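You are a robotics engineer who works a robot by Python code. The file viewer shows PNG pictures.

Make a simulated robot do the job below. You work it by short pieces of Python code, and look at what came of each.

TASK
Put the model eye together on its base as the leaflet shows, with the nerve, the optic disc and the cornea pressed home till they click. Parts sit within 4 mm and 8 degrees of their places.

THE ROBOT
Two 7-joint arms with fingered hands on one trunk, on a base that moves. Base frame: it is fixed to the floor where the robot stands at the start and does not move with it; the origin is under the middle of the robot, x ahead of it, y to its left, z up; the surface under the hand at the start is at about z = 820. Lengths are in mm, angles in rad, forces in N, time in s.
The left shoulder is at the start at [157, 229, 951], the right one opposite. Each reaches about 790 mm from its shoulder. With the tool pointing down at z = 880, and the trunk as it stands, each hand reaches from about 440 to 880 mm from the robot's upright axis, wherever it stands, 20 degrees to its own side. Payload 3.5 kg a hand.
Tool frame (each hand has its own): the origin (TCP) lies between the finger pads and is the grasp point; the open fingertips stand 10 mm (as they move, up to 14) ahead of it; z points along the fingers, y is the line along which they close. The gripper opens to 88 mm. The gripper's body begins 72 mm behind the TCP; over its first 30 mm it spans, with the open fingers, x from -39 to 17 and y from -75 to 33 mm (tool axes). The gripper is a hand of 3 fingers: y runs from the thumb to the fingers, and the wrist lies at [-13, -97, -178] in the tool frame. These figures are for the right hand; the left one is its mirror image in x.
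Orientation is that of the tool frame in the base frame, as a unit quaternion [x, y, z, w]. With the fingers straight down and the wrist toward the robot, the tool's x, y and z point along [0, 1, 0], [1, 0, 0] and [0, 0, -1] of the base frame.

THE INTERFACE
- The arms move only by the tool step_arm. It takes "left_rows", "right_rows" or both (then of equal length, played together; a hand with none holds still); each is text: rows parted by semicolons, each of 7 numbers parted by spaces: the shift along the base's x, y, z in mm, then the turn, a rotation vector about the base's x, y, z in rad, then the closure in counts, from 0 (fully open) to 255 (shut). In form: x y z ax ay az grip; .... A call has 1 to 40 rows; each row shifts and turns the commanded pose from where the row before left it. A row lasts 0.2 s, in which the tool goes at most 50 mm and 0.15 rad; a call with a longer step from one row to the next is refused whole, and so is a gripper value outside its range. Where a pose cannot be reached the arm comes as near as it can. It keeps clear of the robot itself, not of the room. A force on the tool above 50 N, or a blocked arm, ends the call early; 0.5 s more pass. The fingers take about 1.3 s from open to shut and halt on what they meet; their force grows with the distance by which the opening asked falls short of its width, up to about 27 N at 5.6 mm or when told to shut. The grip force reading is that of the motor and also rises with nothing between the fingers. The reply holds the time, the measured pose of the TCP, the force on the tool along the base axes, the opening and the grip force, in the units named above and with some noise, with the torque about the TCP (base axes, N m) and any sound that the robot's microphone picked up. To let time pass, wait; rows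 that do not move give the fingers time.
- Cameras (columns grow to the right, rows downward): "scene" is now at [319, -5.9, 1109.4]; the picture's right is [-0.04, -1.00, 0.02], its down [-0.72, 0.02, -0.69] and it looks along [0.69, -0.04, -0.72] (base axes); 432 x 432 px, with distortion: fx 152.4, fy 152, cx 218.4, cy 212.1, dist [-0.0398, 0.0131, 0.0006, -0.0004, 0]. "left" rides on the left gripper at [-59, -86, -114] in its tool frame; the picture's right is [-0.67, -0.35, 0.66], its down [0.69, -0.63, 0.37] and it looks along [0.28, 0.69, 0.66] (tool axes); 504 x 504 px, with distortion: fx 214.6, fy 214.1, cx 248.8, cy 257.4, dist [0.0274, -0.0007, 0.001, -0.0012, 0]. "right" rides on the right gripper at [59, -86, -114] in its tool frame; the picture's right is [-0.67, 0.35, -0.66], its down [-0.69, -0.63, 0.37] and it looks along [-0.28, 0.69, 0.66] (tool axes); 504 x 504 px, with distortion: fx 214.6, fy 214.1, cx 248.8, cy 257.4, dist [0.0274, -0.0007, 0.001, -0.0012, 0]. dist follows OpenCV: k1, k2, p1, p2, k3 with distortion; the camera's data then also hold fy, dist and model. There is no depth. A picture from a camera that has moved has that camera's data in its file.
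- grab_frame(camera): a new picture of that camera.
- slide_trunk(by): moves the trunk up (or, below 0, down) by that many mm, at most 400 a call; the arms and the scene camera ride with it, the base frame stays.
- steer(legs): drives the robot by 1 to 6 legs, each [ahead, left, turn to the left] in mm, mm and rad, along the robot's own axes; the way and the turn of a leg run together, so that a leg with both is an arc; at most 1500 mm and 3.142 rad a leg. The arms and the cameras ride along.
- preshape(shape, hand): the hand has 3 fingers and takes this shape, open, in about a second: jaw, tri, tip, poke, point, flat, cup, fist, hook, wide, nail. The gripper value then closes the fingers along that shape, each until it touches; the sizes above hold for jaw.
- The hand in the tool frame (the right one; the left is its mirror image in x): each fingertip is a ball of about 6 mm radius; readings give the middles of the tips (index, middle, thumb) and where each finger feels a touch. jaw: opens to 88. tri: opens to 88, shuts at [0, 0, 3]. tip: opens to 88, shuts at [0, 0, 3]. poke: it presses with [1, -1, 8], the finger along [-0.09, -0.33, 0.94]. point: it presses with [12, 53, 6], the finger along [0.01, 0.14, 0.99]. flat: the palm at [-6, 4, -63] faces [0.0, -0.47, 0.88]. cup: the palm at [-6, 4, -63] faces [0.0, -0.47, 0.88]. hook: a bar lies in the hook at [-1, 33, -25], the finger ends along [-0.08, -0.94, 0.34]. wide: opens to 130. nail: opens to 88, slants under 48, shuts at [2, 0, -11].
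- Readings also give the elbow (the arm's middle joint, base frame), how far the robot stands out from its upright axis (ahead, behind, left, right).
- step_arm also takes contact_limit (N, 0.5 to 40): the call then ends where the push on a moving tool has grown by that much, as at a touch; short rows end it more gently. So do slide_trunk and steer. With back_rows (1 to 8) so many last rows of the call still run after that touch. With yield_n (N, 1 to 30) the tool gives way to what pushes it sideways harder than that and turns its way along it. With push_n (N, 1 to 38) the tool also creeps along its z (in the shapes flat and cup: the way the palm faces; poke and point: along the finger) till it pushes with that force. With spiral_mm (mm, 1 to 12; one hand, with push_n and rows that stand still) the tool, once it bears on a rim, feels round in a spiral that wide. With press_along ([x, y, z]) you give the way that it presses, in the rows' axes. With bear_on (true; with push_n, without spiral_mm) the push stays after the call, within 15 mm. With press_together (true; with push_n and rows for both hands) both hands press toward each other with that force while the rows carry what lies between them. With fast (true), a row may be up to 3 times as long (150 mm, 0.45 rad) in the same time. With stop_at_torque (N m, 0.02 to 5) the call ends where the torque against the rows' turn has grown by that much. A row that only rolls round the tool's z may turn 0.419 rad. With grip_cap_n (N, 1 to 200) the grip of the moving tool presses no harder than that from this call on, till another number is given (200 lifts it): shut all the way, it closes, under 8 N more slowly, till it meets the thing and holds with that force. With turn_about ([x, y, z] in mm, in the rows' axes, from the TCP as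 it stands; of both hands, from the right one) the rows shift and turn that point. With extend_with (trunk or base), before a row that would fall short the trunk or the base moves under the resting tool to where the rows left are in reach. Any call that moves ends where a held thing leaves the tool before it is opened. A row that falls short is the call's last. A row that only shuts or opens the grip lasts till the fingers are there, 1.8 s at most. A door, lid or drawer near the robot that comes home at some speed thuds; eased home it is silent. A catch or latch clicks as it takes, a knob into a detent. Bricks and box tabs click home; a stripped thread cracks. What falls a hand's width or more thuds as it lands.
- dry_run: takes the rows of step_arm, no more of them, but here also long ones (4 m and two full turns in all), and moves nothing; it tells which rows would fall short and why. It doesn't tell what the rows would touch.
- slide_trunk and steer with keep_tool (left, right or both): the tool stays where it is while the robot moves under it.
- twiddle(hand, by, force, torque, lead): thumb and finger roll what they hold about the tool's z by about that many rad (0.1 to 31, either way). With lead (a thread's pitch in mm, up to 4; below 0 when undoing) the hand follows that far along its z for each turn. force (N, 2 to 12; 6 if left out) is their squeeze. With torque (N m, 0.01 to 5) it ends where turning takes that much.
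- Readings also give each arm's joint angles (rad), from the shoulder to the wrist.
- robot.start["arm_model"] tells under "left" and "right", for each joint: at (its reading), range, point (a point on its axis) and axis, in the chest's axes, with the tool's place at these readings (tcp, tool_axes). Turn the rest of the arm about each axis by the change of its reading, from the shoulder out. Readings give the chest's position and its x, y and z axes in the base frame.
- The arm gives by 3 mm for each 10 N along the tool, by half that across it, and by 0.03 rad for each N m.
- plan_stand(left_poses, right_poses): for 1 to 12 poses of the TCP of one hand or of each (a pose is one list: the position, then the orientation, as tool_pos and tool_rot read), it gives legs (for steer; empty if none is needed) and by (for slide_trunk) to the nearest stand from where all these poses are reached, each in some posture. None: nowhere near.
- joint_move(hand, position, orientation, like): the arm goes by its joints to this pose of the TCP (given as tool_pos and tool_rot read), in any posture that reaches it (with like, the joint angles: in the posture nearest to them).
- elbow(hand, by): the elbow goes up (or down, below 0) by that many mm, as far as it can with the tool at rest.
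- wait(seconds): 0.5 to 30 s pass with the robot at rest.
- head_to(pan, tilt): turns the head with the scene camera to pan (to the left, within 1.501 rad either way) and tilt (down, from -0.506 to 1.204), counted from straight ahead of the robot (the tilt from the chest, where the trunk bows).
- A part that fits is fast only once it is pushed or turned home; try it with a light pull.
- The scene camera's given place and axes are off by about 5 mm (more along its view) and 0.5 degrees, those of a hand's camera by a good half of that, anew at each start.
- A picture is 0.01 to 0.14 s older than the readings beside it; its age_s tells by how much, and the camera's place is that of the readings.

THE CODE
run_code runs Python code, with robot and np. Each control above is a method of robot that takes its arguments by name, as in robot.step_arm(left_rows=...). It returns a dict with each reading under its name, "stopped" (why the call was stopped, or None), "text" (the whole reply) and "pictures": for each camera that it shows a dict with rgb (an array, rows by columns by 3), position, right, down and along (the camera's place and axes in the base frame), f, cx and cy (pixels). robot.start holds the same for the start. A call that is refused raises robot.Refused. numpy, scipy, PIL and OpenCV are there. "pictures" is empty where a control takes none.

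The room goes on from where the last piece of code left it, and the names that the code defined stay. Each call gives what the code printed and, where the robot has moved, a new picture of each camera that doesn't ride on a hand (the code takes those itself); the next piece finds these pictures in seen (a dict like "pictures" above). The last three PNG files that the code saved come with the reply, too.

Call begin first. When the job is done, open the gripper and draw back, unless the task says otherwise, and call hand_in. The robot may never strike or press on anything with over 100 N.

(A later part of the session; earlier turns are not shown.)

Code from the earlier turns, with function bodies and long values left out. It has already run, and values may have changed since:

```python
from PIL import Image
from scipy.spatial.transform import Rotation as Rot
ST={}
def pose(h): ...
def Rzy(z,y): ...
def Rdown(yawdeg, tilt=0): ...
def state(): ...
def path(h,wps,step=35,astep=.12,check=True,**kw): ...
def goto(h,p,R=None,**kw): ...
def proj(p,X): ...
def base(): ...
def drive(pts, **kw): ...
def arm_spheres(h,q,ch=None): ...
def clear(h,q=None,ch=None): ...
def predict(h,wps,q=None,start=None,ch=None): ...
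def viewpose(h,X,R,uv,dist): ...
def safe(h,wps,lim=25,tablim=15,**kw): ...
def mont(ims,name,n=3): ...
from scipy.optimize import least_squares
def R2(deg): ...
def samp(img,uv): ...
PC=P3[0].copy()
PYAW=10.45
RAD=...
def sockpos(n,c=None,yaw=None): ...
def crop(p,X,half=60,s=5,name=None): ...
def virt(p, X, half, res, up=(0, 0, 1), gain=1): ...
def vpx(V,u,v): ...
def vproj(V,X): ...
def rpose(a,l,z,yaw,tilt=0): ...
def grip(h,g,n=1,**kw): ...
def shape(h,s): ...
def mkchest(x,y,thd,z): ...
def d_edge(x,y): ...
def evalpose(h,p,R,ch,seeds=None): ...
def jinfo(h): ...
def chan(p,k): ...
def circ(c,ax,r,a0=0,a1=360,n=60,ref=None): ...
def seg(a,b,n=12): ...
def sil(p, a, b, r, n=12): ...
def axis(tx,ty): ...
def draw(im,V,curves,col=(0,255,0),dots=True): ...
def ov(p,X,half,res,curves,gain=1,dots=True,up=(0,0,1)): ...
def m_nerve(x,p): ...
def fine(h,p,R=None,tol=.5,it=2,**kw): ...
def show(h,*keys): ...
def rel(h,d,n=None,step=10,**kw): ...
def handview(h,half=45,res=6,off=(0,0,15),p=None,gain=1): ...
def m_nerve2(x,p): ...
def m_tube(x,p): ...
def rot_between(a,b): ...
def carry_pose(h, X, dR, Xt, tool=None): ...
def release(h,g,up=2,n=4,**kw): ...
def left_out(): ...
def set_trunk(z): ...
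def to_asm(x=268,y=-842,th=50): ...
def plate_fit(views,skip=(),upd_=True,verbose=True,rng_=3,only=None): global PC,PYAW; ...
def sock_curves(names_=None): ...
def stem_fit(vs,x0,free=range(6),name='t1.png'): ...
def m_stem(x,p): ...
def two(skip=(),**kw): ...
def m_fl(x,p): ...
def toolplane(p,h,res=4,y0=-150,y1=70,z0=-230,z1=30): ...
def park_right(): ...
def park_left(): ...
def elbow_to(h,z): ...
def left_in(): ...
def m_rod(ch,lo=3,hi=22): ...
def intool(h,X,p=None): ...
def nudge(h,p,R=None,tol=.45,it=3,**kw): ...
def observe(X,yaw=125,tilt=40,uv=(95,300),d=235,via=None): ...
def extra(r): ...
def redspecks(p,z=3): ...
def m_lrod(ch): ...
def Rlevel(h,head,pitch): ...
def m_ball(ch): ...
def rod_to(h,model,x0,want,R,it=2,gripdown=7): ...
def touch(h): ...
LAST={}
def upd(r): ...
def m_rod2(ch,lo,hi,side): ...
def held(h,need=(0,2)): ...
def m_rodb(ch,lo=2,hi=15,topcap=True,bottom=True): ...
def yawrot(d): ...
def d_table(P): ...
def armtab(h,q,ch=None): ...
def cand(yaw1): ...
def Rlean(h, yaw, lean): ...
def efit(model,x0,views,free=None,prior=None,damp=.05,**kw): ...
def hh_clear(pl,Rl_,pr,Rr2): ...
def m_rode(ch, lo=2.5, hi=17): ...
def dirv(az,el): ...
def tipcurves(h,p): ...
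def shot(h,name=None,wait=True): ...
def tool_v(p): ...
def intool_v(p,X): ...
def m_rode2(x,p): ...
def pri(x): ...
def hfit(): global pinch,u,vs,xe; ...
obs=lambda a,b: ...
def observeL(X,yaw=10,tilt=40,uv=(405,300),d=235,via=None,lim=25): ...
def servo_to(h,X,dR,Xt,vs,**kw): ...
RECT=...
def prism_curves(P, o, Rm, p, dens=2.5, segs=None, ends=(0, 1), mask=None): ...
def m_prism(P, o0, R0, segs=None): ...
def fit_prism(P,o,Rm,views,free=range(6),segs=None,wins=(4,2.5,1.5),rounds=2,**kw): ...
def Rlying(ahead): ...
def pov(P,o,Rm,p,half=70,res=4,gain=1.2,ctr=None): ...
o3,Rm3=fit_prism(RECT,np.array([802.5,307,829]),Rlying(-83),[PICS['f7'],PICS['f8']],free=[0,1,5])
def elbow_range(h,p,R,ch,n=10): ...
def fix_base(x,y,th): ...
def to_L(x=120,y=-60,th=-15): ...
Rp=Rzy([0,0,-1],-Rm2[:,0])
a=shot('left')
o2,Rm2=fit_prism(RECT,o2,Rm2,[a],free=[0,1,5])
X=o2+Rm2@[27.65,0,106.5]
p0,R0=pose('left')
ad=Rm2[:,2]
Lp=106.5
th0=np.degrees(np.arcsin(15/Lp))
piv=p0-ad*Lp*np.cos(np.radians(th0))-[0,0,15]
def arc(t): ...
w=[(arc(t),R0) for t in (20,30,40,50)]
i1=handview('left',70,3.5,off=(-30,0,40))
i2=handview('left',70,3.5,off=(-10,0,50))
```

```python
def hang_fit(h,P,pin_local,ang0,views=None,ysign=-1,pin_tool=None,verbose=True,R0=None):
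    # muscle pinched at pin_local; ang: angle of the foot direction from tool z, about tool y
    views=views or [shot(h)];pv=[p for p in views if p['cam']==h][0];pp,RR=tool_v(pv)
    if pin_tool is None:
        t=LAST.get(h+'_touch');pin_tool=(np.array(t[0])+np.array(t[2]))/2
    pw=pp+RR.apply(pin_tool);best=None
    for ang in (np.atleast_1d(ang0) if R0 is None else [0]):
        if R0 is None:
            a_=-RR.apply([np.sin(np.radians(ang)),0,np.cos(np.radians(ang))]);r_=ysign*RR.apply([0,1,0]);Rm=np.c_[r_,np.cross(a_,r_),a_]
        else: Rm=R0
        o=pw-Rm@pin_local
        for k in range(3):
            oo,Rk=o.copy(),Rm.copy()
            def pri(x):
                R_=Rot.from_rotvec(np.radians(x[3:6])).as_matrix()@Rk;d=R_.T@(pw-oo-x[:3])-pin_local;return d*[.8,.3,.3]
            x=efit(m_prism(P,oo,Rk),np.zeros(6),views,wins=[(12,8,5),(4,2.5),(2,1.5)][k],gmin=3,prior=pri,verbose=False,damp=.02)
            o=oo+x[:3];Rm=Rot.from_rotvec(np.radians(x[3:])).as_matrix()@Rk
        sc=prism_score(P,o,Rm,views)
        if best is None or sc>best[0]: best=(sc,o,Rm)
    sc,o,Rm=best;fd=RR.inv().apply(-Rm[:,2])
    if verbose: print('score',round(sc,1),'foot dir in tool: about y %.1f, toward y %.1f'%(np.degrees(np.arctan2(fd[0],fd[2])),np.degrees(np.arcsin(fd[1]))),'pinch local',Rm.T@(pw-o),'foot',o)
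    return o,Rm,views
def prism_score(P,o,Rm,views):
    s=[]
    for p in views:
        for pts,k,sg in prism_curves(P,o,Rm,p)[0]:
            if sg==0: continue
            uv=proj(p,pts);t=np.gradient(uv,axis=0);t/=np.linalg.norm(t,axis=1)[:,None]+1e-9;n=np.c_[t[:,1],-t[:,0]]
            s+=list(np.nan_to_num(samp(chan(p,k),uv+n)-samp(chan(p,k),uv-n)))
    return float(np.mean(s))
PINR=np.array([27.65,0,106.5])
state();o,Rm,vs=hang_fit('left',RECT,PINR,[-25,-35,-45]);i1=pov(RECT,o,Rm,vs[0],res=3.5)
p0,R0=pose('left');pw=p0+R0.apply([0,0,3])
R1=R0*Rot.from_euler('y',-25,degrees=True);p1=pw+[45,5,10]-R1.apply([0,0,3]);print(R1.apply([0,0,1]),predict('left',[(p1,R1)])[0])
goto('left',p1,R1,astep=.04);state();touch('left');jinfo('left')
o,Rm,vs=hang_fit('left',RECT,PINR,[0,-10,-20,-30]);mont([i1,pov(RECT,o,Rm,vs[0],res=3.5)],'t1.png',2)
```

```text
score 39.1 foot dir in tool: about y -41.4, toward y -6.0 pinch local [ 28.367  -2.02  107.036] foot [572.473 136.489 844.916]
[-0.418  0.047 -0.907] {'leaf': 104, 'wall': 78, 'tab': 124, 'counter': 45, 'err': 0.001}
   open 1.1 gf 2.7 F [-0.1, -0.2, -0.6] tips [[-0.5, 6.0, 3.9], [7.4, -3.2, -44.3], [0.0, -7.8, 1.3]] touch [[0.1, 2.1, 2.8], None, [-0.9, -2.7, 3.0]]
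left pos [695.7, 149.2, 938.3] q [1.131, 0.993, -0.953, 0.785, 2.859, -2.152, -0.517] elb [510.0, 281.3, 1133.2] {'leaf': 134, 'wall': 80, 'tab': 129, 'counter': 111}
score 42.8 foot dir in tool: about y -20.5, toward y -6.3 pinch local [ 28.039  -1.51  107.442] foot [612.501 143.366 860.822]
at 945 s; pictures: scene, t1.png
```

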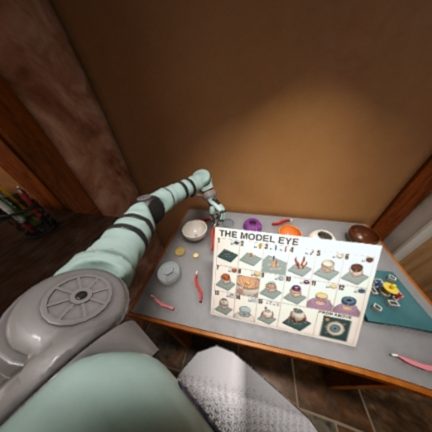

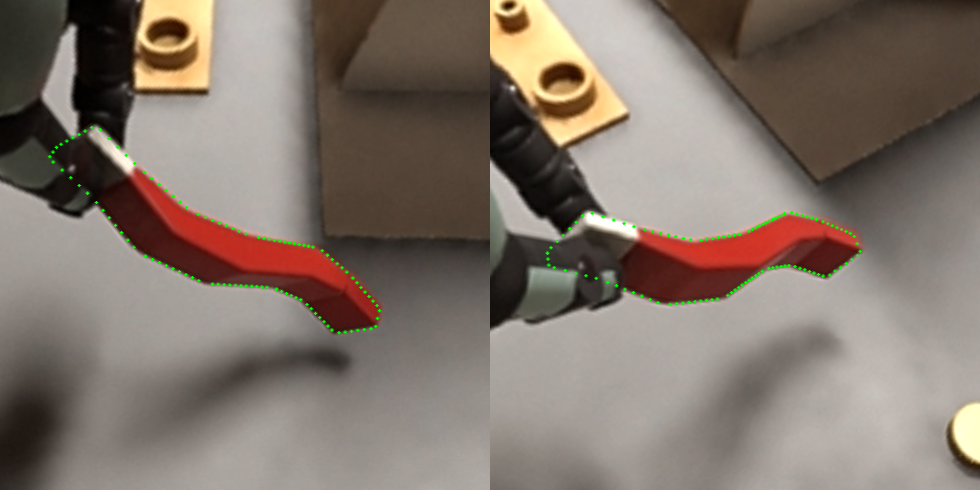

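```python
grip('left',255,n=3,grip_cap_n=9);touch('left')
def Rhang(yaw,ang): return Rdown(yaw,0)*Rot.from_euler('y',-ang,degrees=True)   # tool pose in which a foot direction 'ang' about y is vertical
print(Rhang(0,-20).apply([np.sin(np.radians(-20)),0,np.cos(np.radians(-20))]))
safe('left',[([700,170,1000],Rhang(-70,-10)),([690,150,1130],Rhang(-50,-10)),([660,100,1250],Rhang(-35,-10))],step=25,astep=.08);held('left');jinfo('left')
o,Rm,vs=hang_fit('left',RECT,PINR,[-20])
def carry_to_asm(x=275,y=-860,th=50,hp=(600,-530,1200),R=None,need=(0,2)):
    xy,t=base();yh=pose('left')[0][1]
    drive([('m',xy[0]-20,xy[1]-100),('m',120,xy[1]-(yh+540))]);held('left',need)
    safe('left',[(hp,R)],step=25)
    drive([('m',150,-790),('t',15),('m',x,y),('t',th)] if np.degrees(base()[1])>-25 else [('t',5),('m',175,-830),('m',x,y),('t',th)],keep_tool='left');held('left',need);jinfo('left')
    upd(robot.head_to(pan=0,tilt=.7))
carry_to_asm(R=Rhang(0,-15))
```

```text
open 0.8 gf 9.5 F [0.4, -0.1, -0.5] tips [[-2.6, 5.7, 3.8], [6.6, -2.3, -48.1], [-1.2, -7.3, 1.5]] touch [[-2.2, 1.8, 3.1], None, [-1.0, -2.8, 3.3]]
[ 0. -0. -1.]
   open 0.8 gf 8.9 F [-0.3, 0.1, -0.7] tips [[-2.6, 5.7, 3.8], [7.0, -2.3, -49.4], [-1.2, -7.3, 1.5]] touch [[-2.2, 1.7, 2.7], None, [-0.5, -2.6, 3.5]]
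left pos [659.8, 99.6, 1250.6] q [1.532, 1.48, -0.712, 1.854, 2.159, -1.888, 0.979] elb [442.6, 356.8, 1282.7] {'leaf': 176, 'wall': 231, 'tab': 322, 'counter': 170}
score 32.3 foot dir in tool: about y -18.4, toward y -7.6 pinch local [ 27.648   1.472 107.315] foot [ 660.587   77.403 1138.546]
base [121.5, -714.4, -0.262] stopped None out [512.0, 260.0, 560.0, 575.0]
   open 0.9 gf 8.8 F [-0.5, 0.0, -1.3] tips [[-1.1, 4.0, 2.1], [7.0, -2.3, -49.4], [-1.2, -7.3, 1.5]] touch [[-1.1, 1.1, 3.2], None, [-1.7, -3.1, 2.8]]
base [268.5, -860.3, 0.875] stopped None out [490.0, 265.0, 340.0, 579.0]
   open 1.2 gf 9.3 F [-0.1, 0.0, 0.0] tips [[-2.0, 5.8, 2.2], [7.0, -2.3, -49.4], [-1.7, -6.3, 1.8]] touch [[-1.9, 1.8, 3.9], None, [-0.6, -2.1, 3.0]]
left pos [598.3, -528.9, 1200.6] q [1.745, 0.611, -0.888, 1.777, 1.834, -1.894, 1.145] elb [283.1, -409.6, 1269.9] {'leaf': 222, 'wall': 291, 'tab': 329, 'counter': 779}
at 975 s; pictures: scene
```

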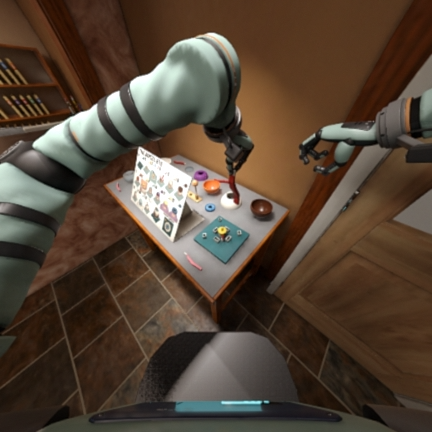

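```python
def Rsock(n,inward=False):
    a_=RAD[n][1]+PYAW;r_=np.r_[R2(a_)@[1,0],0]*(-1 if inward else 1);z=np.array([0,0,1.]);return np.c_[r_,np.cross(z,r_),z]
def in_tool(p,o,Rm): pp,RR=tool_v(p);return RR.inv().apply(o-pp),RR.inv().as_matrix()@Rm
def tool_for(HT,o,Rm): R=Rot.from_matrix(Rm@HT[1].T);return o-R.apply(HT[0]),R
def from_tool(h,HT,p=None): pp,RR=tool_v(p) if p is not None else pose(h);return pp+RR.apply(HT[0]),RR.as_matrix()@HT[1]
shape('right','fist')
state();o,Rm,vs=hang_fit('left',RECT,PINR,[-18]);HT=in_tool(vs[0],o,Rm)
sp=sockpos('S');p1,R1=tool_for(HT,sp+[0,0,35],Rsock('S'));print(p1,R1.as_matrix().round(2))
safe('left',[(p1+[0,0,60],R1)],step=25);jinfo('left')
RO=Rdown(118,45);po=viewpose('right',sp+[0,0,20],RO,(90,310),270);print(hh_clear(p1-[0,0,50],R1,po,RO))
observe(sp+[0,0,20],yaw=118,tilt=45,uv=(90,310),d=270,via=[730,-640,1100])
safe('left',[(p1,R1)],step=15);jinfo('left');held('left')
vs=two(skip=('C','blue','red'))
o,Rm=from_tool('left',HT,vs[0]);o,Rm,_=hang_fit('left',RECT,PINR,0,views=vs,R0=Rm)
mont([pov(RECT,o,Rm,p,half=80,res=3.6,ctr=o+[0,0,40]) for p in vs],'t1.png',2)
```

```text
score 23.1 foot dir in tool: about y -16.1, toward y -5.8 pinch local [ 30.692  -1.121 107.939] foot [ 617.681 -534.056 1087.083]
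[ 559.877 -480.086 1003.849] [[-0.29  0.96  0.02]
 [ 0.92  0.27  0.29]
 [ 0.28  0.1  -0.96]]
left pos [559.5, -481.4, 1062.5] q [1.44, 0.73, -1.051, 2.08, 1.393, -1.855, 1.477] elb [229.8, -379.9, 1183.7] {'leaf': 122, 'wall': 388, 'tab': 261, 'counter': 726}
(67, 4, 2)
right pos [690.3, -519.2, 1004.2] q [0.651, 0.81, -0.476, 1.669, 2.255, -0.784, -0.855] elb [743.3, -967.7, 1022.8] {'leaf': 166, 'wall': 121, 'tab': 144, 'counter': 928}
left pos [559.5, -479.6, 1003.6] q [1.311, 0.696, -1.119, 2.072, 1.196, -1.777, 1.449] elb [222.6, -384.7, 1144.1] {'leaf': 124, 'wall': 388, 'tab': 201, 'counter': 723}
   open 1.5 gf 8.8 F [-0.5, 0.4, -0.6] tips [[-1.3, 5.0, 3.3], [7.0, -2.3, -49.4], [-0.4, -7.7, 1.9]] touch [[-1.1, 2.0, 3.6], None, [0.1, -3.8, 2.7]]
plate [ 623.63 -469.45   10.47] n [5, 6] med res 0.19 bad []
score 26.0 foot dir in tool: about y -16.0, toward y -6.7 pinch local [ 27.477   0.129 106.266] foot [ 584.804 -475.028  894.43 ]
at 984 s; pictures: scene, t1.png
```

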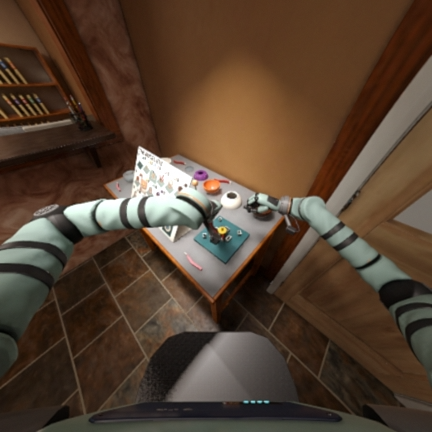

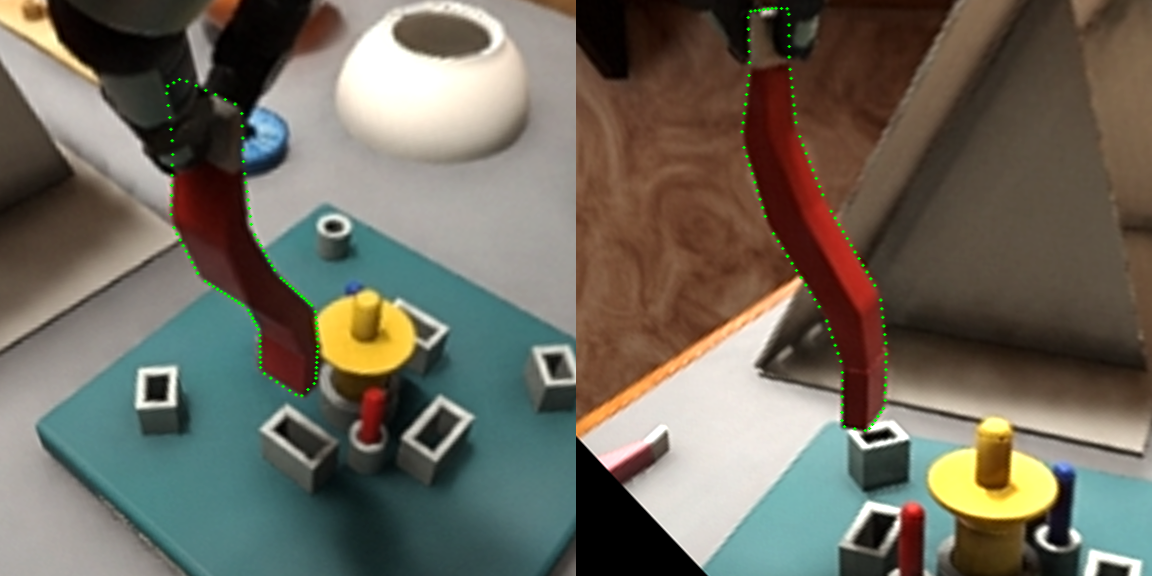

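```python
SKIP=['C','blue','red']
def mus_measure(h,P,pin,HT,n,inward=False,lowsegs=(0,1,'foot'),skip=None,verbose=True):
    vs=two(skip=tuple(SKIP)+tuple(skip or ()),verbose=False);pv=vs[0 if h=='left' else 1]
    o,Rm=from_tool(h,HT,pv);o,Rm,_=hang_fit(h,P,pin,0,views=vs,R0=Rm,verbose=False)
    o2_,_=fit_prism(P,o,Rm,vs,free=[0,1,2],segs=lowsegs,wins=(2,1.5),rounds=1,verbose=False)
    Rs=Rsock(n,inward);e=Rs.T@(o2_-sockpos(n));rv=np.degrees(Rot.from_matrix(Rs.T@Rm).as_rotvec())
    if verbose: print('foot (r,t,z)',e.round(2),'whole-fit diff',(Rs.T@(o-o2_)).round(1),'rot about (r,t,z)',rv.round(1))
    return o2_,Rm,vs,in_tool(pv,o,Rm)
def mus_move(h,o,Rm,vs,n,dz,inward=False,rot=True,gain=1,**kw):
    dR=Rot.from_matrix(Rsock(n,inward)@Rm.T) if rot else Rot.identity()
    Xt=sockpos(n)+[0,0,dz];Xt=np.r_[o[:2]+gain*(Xt[:2]-o[:2]),Xt[2]]
    return servo_to(h,o,dR,Xt,vs,step=kw.pop('step',5),astep=.03,check=False,**kw)
def mus_show(P,o,Rm,vs,n,half=28,res=9,gain=1.5): mont([ov(p,sockpos(n)+[0,0,8],half,res,prism_curves(P,o,Rm,p,dens=1.5,segs=(0,1,'foot'))[0]+sock_curves([n]),gain=gain) for p in vs],'t1.png',2)
HT=in_tool(vs[0],o,Rm)
mus_move('left',o,Rm,vs,'S',14,contact_limit=2.5)
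o,Rm,vs,HT=mus_measure('left',RECT,PINR,HT,'S')
mus_move('left',o,Rm,vs,'S',5,contact_limit=2.5)
o,Rm,vs,HT=mus_measure('left',RECT,PINR,HT,'S');mus_show(RECT,o,Rm,vs,'S')
```

```text
foot (r,t,z) [ 1.23  0.64 14.32] whole-fit diff [-0.1  0.  -0.4] rot about (r,t,z) [ 0.3 -0.6 -0.3]
foot (r,t,z) [0.29 0.6  4.91] whole-fit diff [-0.1  0.  -0.4] rot about (r,t,z) [0.1 0.  0.4]
at 988 s; pictures: scene, t1.png
```

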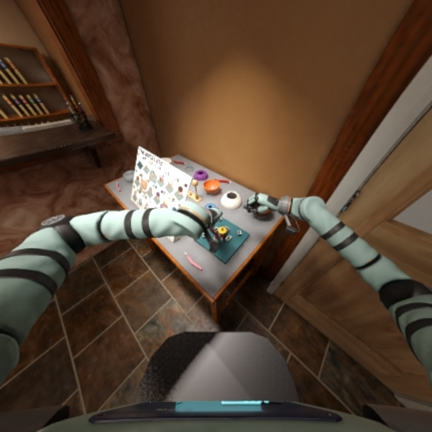

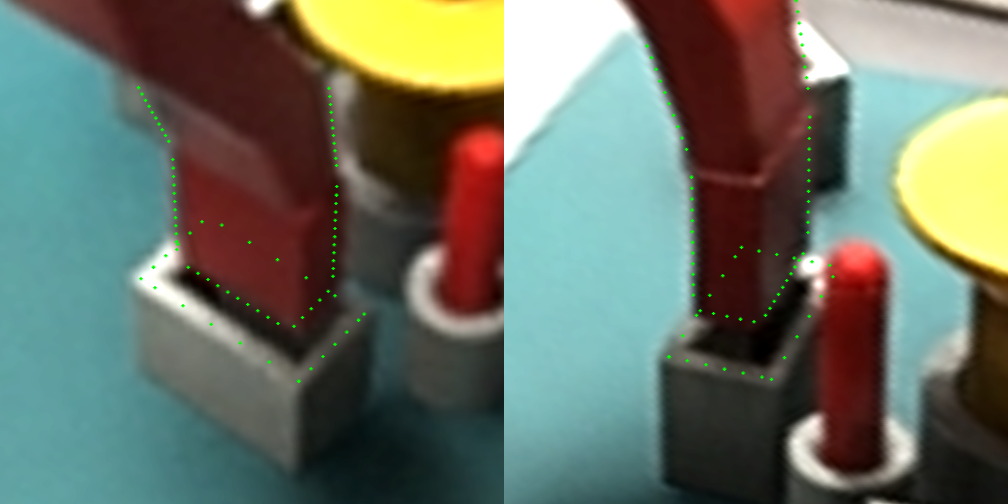

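```python
mus_move('left',o,Rm,vs,'S',2.5,rot=False,gain=.7,step=2,contact_limit=2)
r=rel('left',[0,0,-8],step=1,contact_limit=2);state();touch('left')
o,Rm,vs,HT=mus_measure('left',RECT,PINR,HT,'S',lowsegs=(1,2),skip=('S',))
if not r['stopped']:
    r=rel('left',[0,0,-16],step=1.5,contact_limit=2.5);state();touch('left')
    o,Rm,vs,HT=mus_measure('left',RECT,PINR,HT,'S',lowsegs=(1,2),skip=('S',))
mus_show(RECT,o,Rm,vs,'S',half=35,res=7)
```

```text
open 1.5 gf 9.3 F [-0.4, 0.2, -0.7] tips [[-1.3, 5.0, 3.3], [7.0, -2.3, -49.4], [-0.4, -7.7, 1.9]] touch [[-1.3, 1.3, 2.7], None, [-0.1, -3.0, 3.2]]
foot (r,t,z) [ 0.06 -0.27 -4.98] whole-fit diff [-0.4  0.  -0.8] rot about (r,t,z) [ 0.2 -0.5  0.4]
STOPPED: stopped in row 10 (left hand): the force on the tool changed by as much as was asked; the commanded pose now lies on the row's line, as far along as the tool got
   open 1.6 gf 8.7 F [-1.1, -0.5, 0.6] tips [[-1.3, 5.0, 3.3], [7.0, -2.3, -49.4], [-0.4, -7.7, 1.9]] touch [[-1.2, 2.4, 2.7], None, [-0.6, -2.7, 3.0]]
foot (r,t,z) [  0.49  -0.13 -16.7 ] whole-fit diff [-0.5 -0.1 -1. ] rot about (r,t,z) [ 0.3 -0.4  0.3]
at 995 s; pictures: scene, t1.png
```

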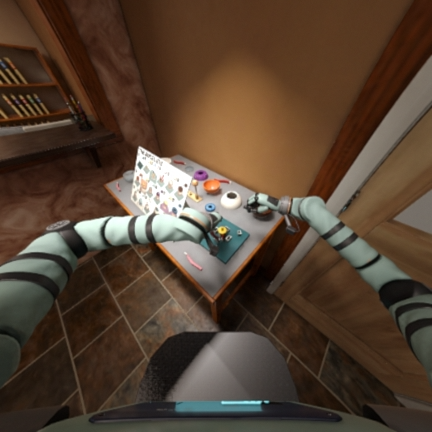

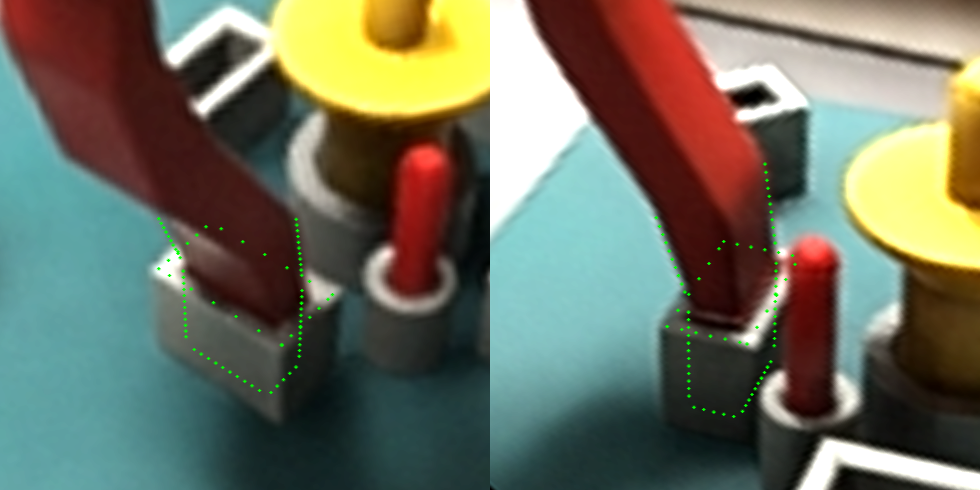

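```python
def mus_check(P,n,inward=False,vs=None,name='t1.png'):
    vs=vs or two(skip=tuple(SKIP)+(n,),verbose=False);Rs=Rsock(n,inward);o0=sockpos(n)-[0,0,18]
    o,Rm=fit_prism(P,o0,Rs,vs,segs=(1,2,3,4,5,'tip'),wins=(7,4,2),rounds=3,verbose=False,prior=lambda x:np.r_[x[:2]*.5,x[5]*.3])
    print(n,'foot (r,t,z)',(Rs.T@(o-sockpos(n))).round(1),'rot (r,t,z)',np.degrees(Rot.from_matrix(Rs.T@Rm).as_rotvec()).round(1),'score',round(prism_score(P,o,Rm,vs),1))
    if name: mont([pov(P,o,Rm,p,half=75,res=3.4) for p in vs],name,2)
    return o,Rm
release('left',190,up=0,n=5)
p0,R0=pose('left');rel('left',[0,0,45],step=6,contact_limit=3)
mus_check(RECT,'S');
```

```text
S foot (r,t,z) [ -0.9   0.7 -17.6] rot (r,t,z) [0.6 2.6 0.4] score 21.7
at 1000 s; pictures: scene, t1.png
```

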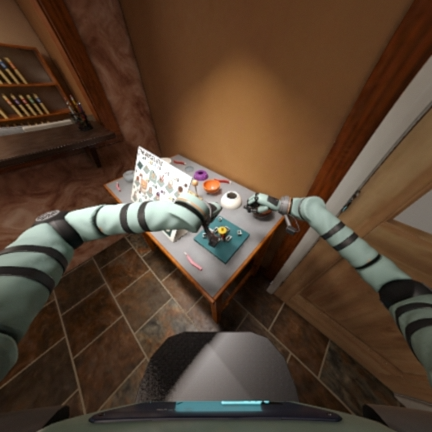

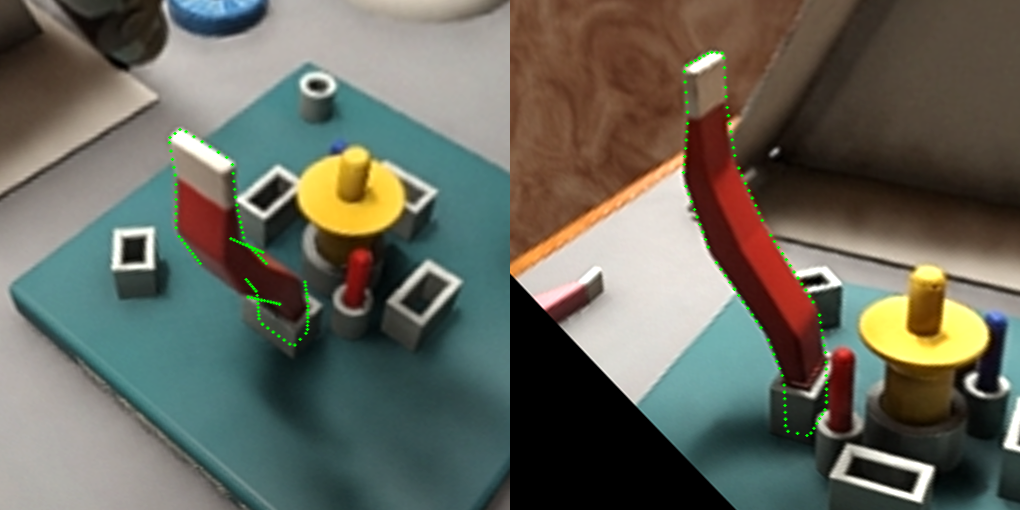

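```python
ASM=[70.,955.]
_clear=clear
def clear(h,q=None,ch=None):
    c=_clear(h,q,ch);P,r=arm_spheres(h,ST[h+'_joint angles'] if q is None else q,ch)
    dr=np.maximum(np.hypot(P[:,0]-PC[0],P[:,1]-PC[1])-ASM[0],0);dz=np.maximum(P[:,2]-ASM[1],0);c['asm']=int((np.hypot(dr,dz)-r).min());return c
def safe(h,wps,lim=25,tablim=15,asm=12,**kw):
    w,q=predict(h,wps)
    if min(w['leaf'],w['wall'],w['counter'])<lim or w['tab']<tablim or w['asm']<asm: raise RuntimeError('clearance '+str(w))
    r=path(h,wps,**kw); c=clear(h)
    if min(c['leaf'],c['wall'],c['counter'])<lim: print('NOTE clearance',c)
    return r
def leave_asm():
    for h,p,R in (('right',[740,-640,1130],Rdown(110,25)),('left',[520,-500,1170],Rdown(15,10))):
        p0,R0=pose(h);up=p0+([40,-40,60] if h=='right' else [-10,0,60]) if p0[2]<1060 else p0
        safe(h,[(up,R0),(p,R)],asm=-5)
    park_right();park_left()
leave_asm();to_L();upd(robot.head_to(pan=.6,tilt=.6))
grip('left',205)
safe('left',[([620,130,1220],Rdown(-20,5))]);safe('left',[([760,200,1030],Rdown(0,0))]);jinfo('left')
X=o3+Rm3@PINR;Rp=Rzy([0,0,-1],Rm3[:,0])
safe('left',[([X[0]-10,X[1]+10,900],Rp)],lim=15);jinfo('left')
a=shot('left');o3,Rm3=fit_prism(RECT,np.r_[o3[:2],828],Rm3,[a],free=[0,1,5]);print(o3,Rm3[:,2])
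Image.fromarray(pov(RECT,o3,Rm3,a,res=4)).save('t1.png')
```

```text
base [66.4, -99.7, -0.266] stopped None out [462.0, 262.0, 552.0, 572.0]
base [116.1, -62.3, -0.259] stopped None out [464.0, 263.0, 554.0, 571.0]
left pos [759.1, 196.5, 1027.8] q [0.948, 1.436, -0.728, 1.714, 1.51, -1.391, 1.225] elb [431.5, 384.8, 1189.7] {'leaf': 117, 'wall': 106, 'tab': 222, 'counter': 72, 'asm': 544}
left pos [835.4, 216.8, 899.1] q [0.92, 1.098, -0.803, 1.208, 1.216, -1.14, 1.077] elb [471.7, 328.3, 1111.8] {'leaf': 157, 'wall': 26, 'tab': 94, 'counter': 55, 'asm': 537}
fit [-0.  0.  0.  0.  0.  0.] n 114 med 0.22 sd [0.12 0.17 0.1 ]
[803.313 307.959 828.   ] [ 0.121 -0.993  0.   ]
at 1026 s; pictures: scene, t1.png
```

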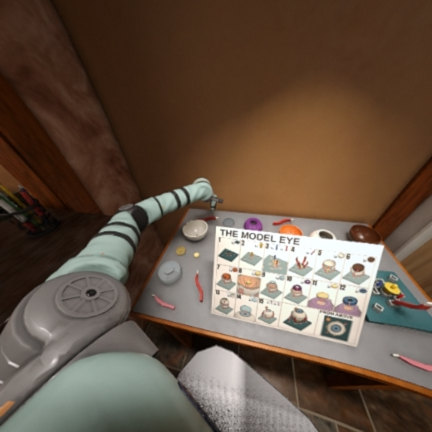

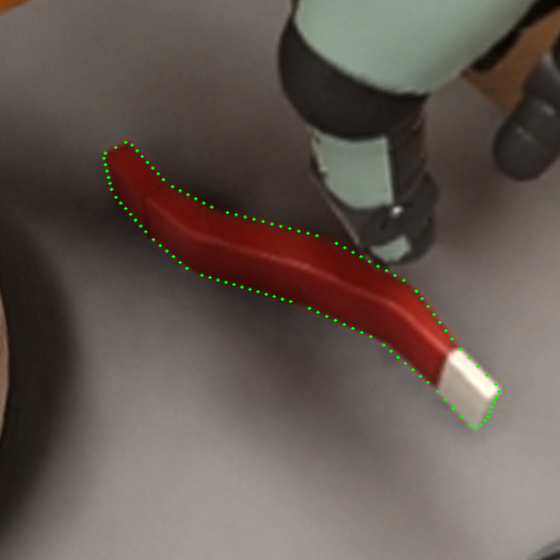

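```python
def pinch_tendon(h,P,pin,o,Rm,ysign,cap=2.5,zc=None):
    X=o+Rm@pin;Rp=Rzy([0,0,-1],ysign*Rm[:,0])
    fine(h,[X[0],X[1],850],Rp);a=shot(h);o,Rm=fit_prism(P,o,Rm,[a],free=[0,1,5]);X=o+Rm@pin;print(intool(h,X))
    goto(h,np.r_[X[:2],zc or 831.3]-Rp.apply([0,-1,0]),Rp,step=3,contact_limit=2.5);state();show(h)
    grip(h,255,n=3,grip_cap_n=cap);touch(h);return o,Rm
def swing_up(h,Rm,L=106.5,angs=(10,20,30,40,48),extra_=12):
    p0,R0=pose(h);ad=Rm[:,2];piv=p0-ad*L
    arc=lambda t:piv+ad*(L*np.cos(np.radians(t))-8*np.sin(np.radians(t)))+np.array([0,0,L*np.sin(np.radians(t))+8*(np.cos(np.radians(t))-1)])
    path(h,[(arc(t),R0) for t in angs]+[(arc(angs[-1])+[0,0,extra_],R0)],step=5);held(h)
def lean_about_pinch(h,deg,shift=(0,0,0),**kw):
    p0,R0=pose(h);pw=p0+R0.apply([0,0,3]);R1=R0*Rot.from_euler('y',deg,degrees=True);p1=pw+shift-R1.apply([0,0,3])
    safe(h,[(p1,R1)],astep=.05,step=8,**kw);held(h)
o3,Rm3=pinch_tendon('left',RECT,PINR,o3,Rm3,+1)
swing_up('left',Rm3);jinfo('left')
o,Rm,vs=hang_fit('left',RECT,PINR,[25,35,45,55],ysign=1);i1=pov(RECT,o,Rm,vs[0],res=3.5)
Image.fromarray(i1).save('t1.png')
```

```text
fit [-0.  0.  0.  0.  0. -0.] n 87 med 0.16 sd [0.09 0.14 0.1 ]
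[ 1.124  0.679 22.004]
left pos [845.5, 208.9, 831.1] F [0.0, -0.4, 0.1] T [-0.02, -0.01, 0.0] open 16.2 gf 0.1 tips [[-0.2, 13.7, 4.3], [7.2, -3.0, -40.4], [0.4, -15.8, 3.2]]
   open 1.9 gf 2.6 F [0.2, -1.0, -0.7] tips [[-1.5, 5.0, 3.1], [6.9, -2.2, -41.6], [0.0, -9.0, 2.3]] touch [[-1.6, 0.8, 3.1], None, [0.1, -3.9, 2.3]]
   open 1.9 gf 2.6 F [-0.3, -0.2, -0.2] tips [[-1.5, 5.0, 3.1], [6.3, -3.0, -43.8], [0.0, -9.0, 2.3]] touch [[-1.4, 1.3, 3.0], None, [-0.1, -3.6, 1.6]]
left pos [839.8, 250.0, 921.1] q [0.915, 1.141, -0.75, 1.166, 1.288, -1.147, 0.962] elb [466.8, 337.7, 1121.0] {'leaf': 180, 'wall': 18, 'tab': 114, 'counter': 50, 'asm': 572}
score 24.5 foot dir in tool: about y 45.7, toward y 2.1 pinch local [ 30.971   0.276 100.566] foot [802.562 319.209 848.272]
at 1040 s; pictures: scene, t1.png
```

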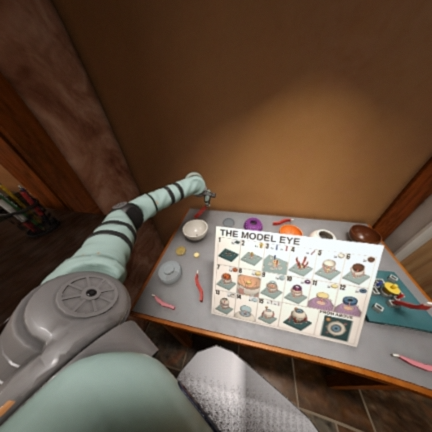

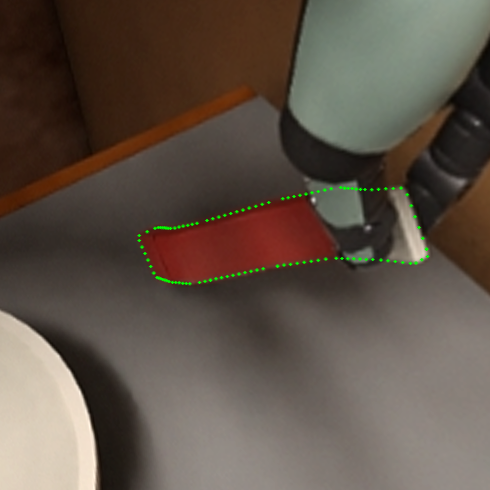

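```python
PIN3=np.array([27.65,0,103.])
lean_about_pinch('left',25,(-8,0,15),lim=12);jinfo('left')
lean_about_pinch('left',20,(0,0,0),lim=12);jinfo('left')
o,Rm,vs=hang_fit('left',RECT,PIN3,[-10,0,10,20],ysign=1);i1=pov(RECT,o,Rm,vs[0],res=3.5)
Image.fromarray(i1).save('t1.png')
```

```text
open 1.9 gf 2.1 F [1.3, 0.4, -0.4] tips [[-1.5, 5.0, 3.1], [6.3, -3.0, -43.8], [0.0, -9.0, 2.3]] touch [[-0.8, 1.3, 3.3], None, [-0.2, -4.2, 1.6]]
left pos [830.5, 247.9, 934.7] q [1.033, 1.073, -0.895, 1.239, 1.073, -1.527, 1.154] elb [487.0, 310.4, 1127.9] {'leaf': 135, 'wall': 27, 'tab': 126, 'counter': 78, 'asm': 527}
   open 1.9 gf 2.5 F [-0.2, 0.3, -0.1] tips [[-1.5, 5.0, 3.1], [6.3, -3.0, -43.8], [0.0, -9.0, 2.3]] touch [[-1.1, 1.4, 2.8], None, [-0.1, -4.4, 2.1]]
left pos [832.2, 246.7, 933.9] q [1.121, 0.946, -1.047, 1.143, 0.946, -1.747, 1.189] elb [505.4, 267.9, 1119.8] {'leaf': 102, 'wall': 27, 'tab': 120, 'counter': 114, 'asm': 497}
score 29.9 foot dir in tool: about y 13.1, toward y 1.4 pinch local [ 27.75    0.572 106.497] foot [795.679 331.662 868.9  ]
at 1045 s; pictures: scene, t1.png
```

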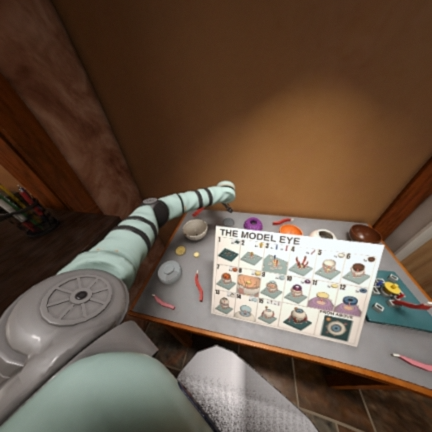

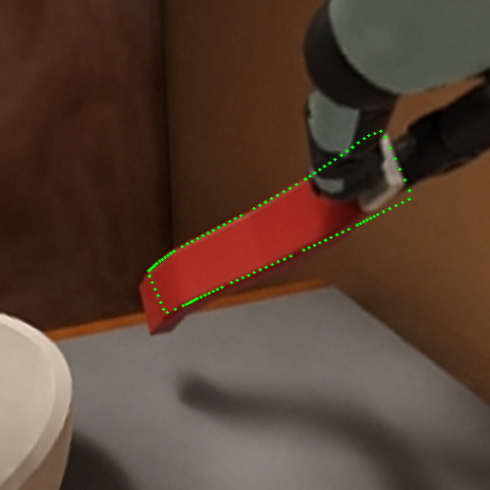

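```python
def hang_search(h,P,pin,ysign,angs,tilts=(0,),twists=(0,),views=None,top_=3):
    views=views or [shot(h)];pv=[p for p in views if p['cam']==h][0];pp,RR=tool_v(pv);t=LAST.get(h+'_touch');pw=pp+RR.apply((np.array(t[0])+np.array(t[2]))/2)
    C=[]
    for a_ in angs:
      for b_ in tilts:
        for c_ in twists:
            B=np.c_[[0,ysign,0],np.cross([0,0,-1],[0,ysign,0]),[0,0,-1]]
            Rm=(RR*Rot.from_euler('y',a_,degrees=True)*Rot.from_euler('x',-b_,degrees=True)*Rot.from_euler('z',c_,degrees=True)).as_matrix()@B
            C.append((prism_score(P,pw-Rm@pin,Rm,views),Rm))
    C.sort(key=lambda c:-c[0]);best=None
    for sc,Rm in C[:top_]:
        o,Rm,_=hang_fit(h,P,pin,0,views=views,R0=Rm,verbose=False);sc=prism_score(P,o,Rm,views)
        if best is None or sc>best[0]: best=(sc,o,Rm)
    return hang_fit(h,P,pin,0,views=views,R0=best[2])
state();o,Rm,vs=hang_search('left',RECT,PIN3,1,range(-20,30,3),range(-24,15,3),(-15,0,15),top_=5)
mont([pov(RECT,o,Rm,vs[0],res=4),virt(vs[0],o+Rm@[12,0,56],70,4,gain=1.4)[0]],'t1.png',2)
```

```text
score 28.0 foot dir in tool: about y 12.9, toward y 1.0 pinch local [ 27.639   0.872 108.001] foot [795.337 331.915 868.455]
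at 1046 s; pictures: scene, t1.png
```

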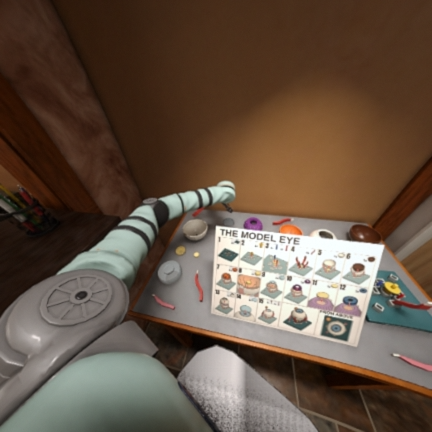

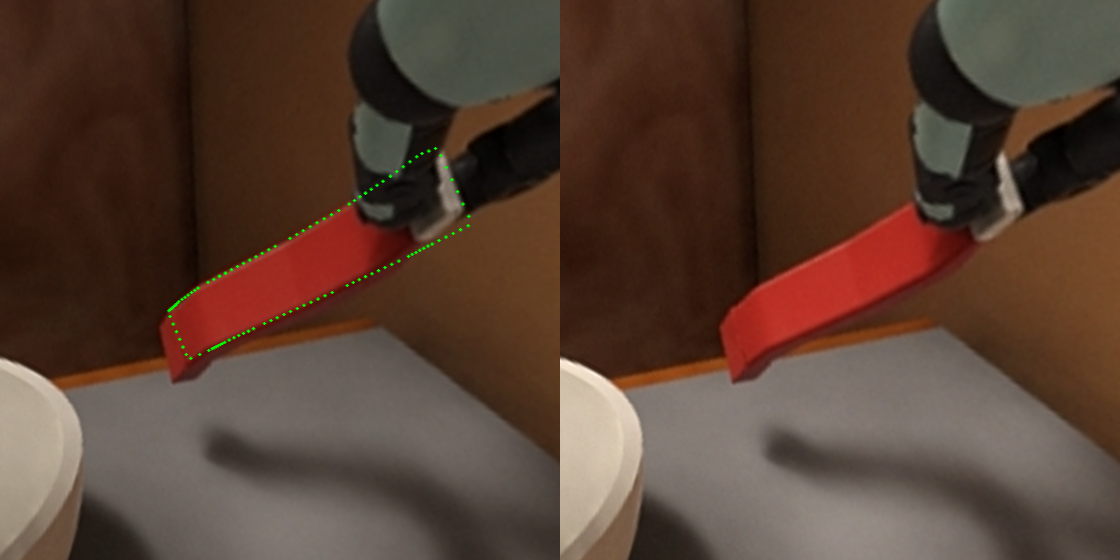

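```python
V=virt(vs[0],o+Rm@[12,0,56],70,4)[1]
pts=[((25.6,8,113),(437,153)),((25.6,-8,113),(457,205)),((25.6,-8,99.1),(413,232)),((-3.9,8,0),(160,325)),((-3.9,-8,0),(172,381)),((-3.9,8,19),(175,305)),((-3.9,-8,19),(189,361)),((-1.6,8,35.5),(195,290)),((-1.6,-8,35.5),(212,345)),((15.1,8,61.2),(285,250)),((15.1,-8,61.2),(310,300))]
def pnp(V,pts,o,Rm,pw=None,pin=None):
    L=np.array([p[0] for p in pts],float);U=np.array([p[1] for p in pts],float)
    def res(x):
        R_=Rot.from_rotvec(x[3:]).as_matrix()@Rm;r=(vproj(V,L@R_.T+o+x[:3])-U).ravel()/3
        return r if pw is None else np.r_[r,(R_.T@(pw-o-x[:3])-pin)*[1,.3,.3]]
    s=least_squares(res,np.zeros(6));print('res',np.abs(s.fun).max().round(1));return o+s.x[:3],Rot.from_rotvec(s.x[3:]).as_matrix()@Rm
pp,RR=pose('left');pw=pp+RR.apply([-.6,-1.5,2.5])
o,Rm=pnp(V,pts,o,Rm,pw,PIN3);print(Rm.T@(pw-o));print((RR.inv().as_matrix()@Rm).round(2),Rm.round(2))
Image.fromarray(pov(RECT,o,Rm,vs[0],res=4)).save('t1.png')
```

```text
res 5.4
[ 25.842  -1.478 106.624]
[[ 0.01  0.99 -0.1 ]
 [ 1.   -0.01  0.04]
 [ 0.04 -0.1  -0.99]] [[ 0.99 -0.09  0.13]
 [ 0.16  0.63 -0.76]
 [-0.02  0.77  0.64]]
at 1046 s; pictures: t1.png
```

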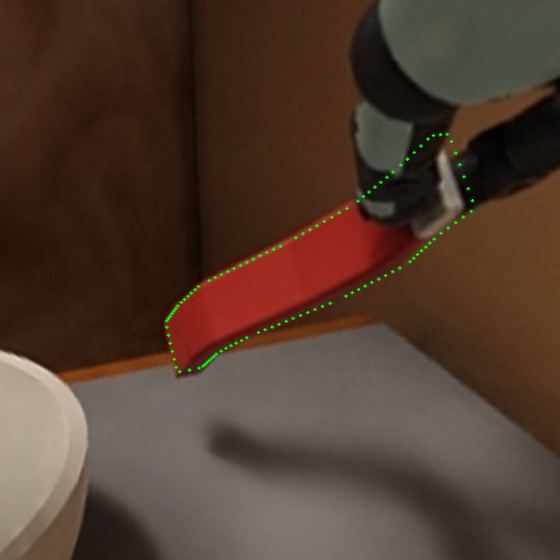

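```python
grip('left',255,n=3,grip_cap_n=9);touch('left');HT=in_tool(vs[0],o,Rm)
safe('left',[([810,240,1000],Rhang(5,-10)),([740,190,1130],Rhang(0,0)),([660,100,1250],Rhang(-20,0))],step=25,astep=.08,lim=12);held('left');jinfo('left')
carry_to_asm(R=Rhang(5,0))
sp=sockpos('N');p1,R1=tool_for(HT,sp+[0,0,40],Rsock('N'));print(p1,R1.as_matrix().round(2))
safe('left',[(p1+[0,0,100],R1),(p1+[0,0,40],R1)],step=25);jinfo('left')
RO=Rdown(112,45);po=viewpose('right',sp+[0,0,20],RO,(90,310),270);print(hh_clear(p1-[0,0,50],R1,po,RO),predict('right',[(po,RO)])[0])
```

```text
open 0.6 gf 9.1 F [0.0, 0.6, -0.8] tips [[-0.4, 4.3, 4.1], [6.9, -2.8, -46.9], [-0.4, -7.2, 2.2]] touch [[-0.7, 1.6, 3.0], None, [-0.3, -2.3, 1.9]]
   open 0.9 gf 9.1 F [-0.2, 0.7, 0.4] tips [[-0.4, 4.3, 4.1], [7.0, -1.7, -48.7], [-0.4, -7.2, 2.2]] touch [[-1.4, 1.5, 3.3], None, [-1.3, -3.1, 2.6]]
left pos [660.3, 100.4, 1252.2] q [1.492, 1.438, -0.637, 1.822, 2.175, -1.998, 1.33] elb [447.2, 353.5, 1270.7] {'leaf': 171, 'wall': 221, 'tab': 317, 'counter': 161, 'asm': 562}
base [122.6, -697.6, -0.259] stopped None out [519.0, 256.0, 555.0, 574.0]
   open 0.9 gf 9.7 F [0.1, -0.1, -0.2] tips [[-0.4, 4.3, 4.1], [7.0, -1.7, -48.7], [-0.4, -7.2, 2.2]] touch [[-0.4, 1.6, 2.8], None, [-0.7, -2.9, 1.9]]
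base [276.2, -857.8, 0.866] stopped None out [495.0, 261.0, 358.0, 574.0]
   open 0.2 gf 8.6 F [-0.3, 0.2, -0.4] tips [[-0.7, 3.7, 4.6], [7.0, -1.7, -48.7], [-0.4, -7.2, 2.2]] touch [[-0.3, 0.7, 3.2], None, [-0.7, -3.1, 2.4]]
left pos [605.0, -534.8, 1200.6] q [1.709, 0.641, -0.817, 1.731, 1.953, -1.834, 1.23] elb [284.8, -397.3, 1249.1] {'leaf': 224, 'wall': 349, 'tab': 320, 'counter': 763, 'asm': 235}
[ 684.565 -459.211 1006.724] [[-0.17  0.98  0.05]
 [ 0.98  0.17 -0.09]
 [-0.1   0.04 -0.99]]
left pos [682.2, -457.3, 1046.6] q [1.382, 0.468, -0.84, 1.421, 1.506, -1.47, 0.871] elb [300.6, -406.4, 1135.6] {'leaf': 91, 'wall': 262, 'tab': 241, 'counter': 757, 'asm': 81}
(36, 4, 2) {'leaf': 204, 'wall': 74, 'tab': 144, 'counter': 938, 'asm': 84, 'err': 0.001}
at 1078 s; pictures: scene
```

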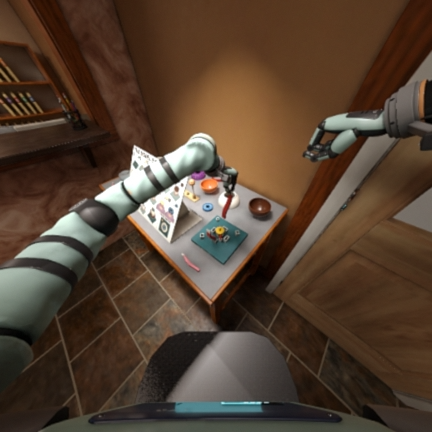

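```python
import inspect
print(pose('left'),pose('right'))
```

```text
(array([ 682.2, -457.3, 1046.6]), Rotation.from_matrix(array([[-0.167,  0.985,  0.048],
                            [ 0.981,  0.171, -0.092],
                            [-0.099,  0.031, -0.995]]))) (array([ 705. , -662.7, 1234.3]), Rotation.from_matrix(array([[-1.   ,  0.012, -0.002],
                            [ 0.011,  0.968,  0.252],
                            [ 0.005,  0.252, -0.968]])))
at 1078 s; pictures: none, as the robot has not moved
```

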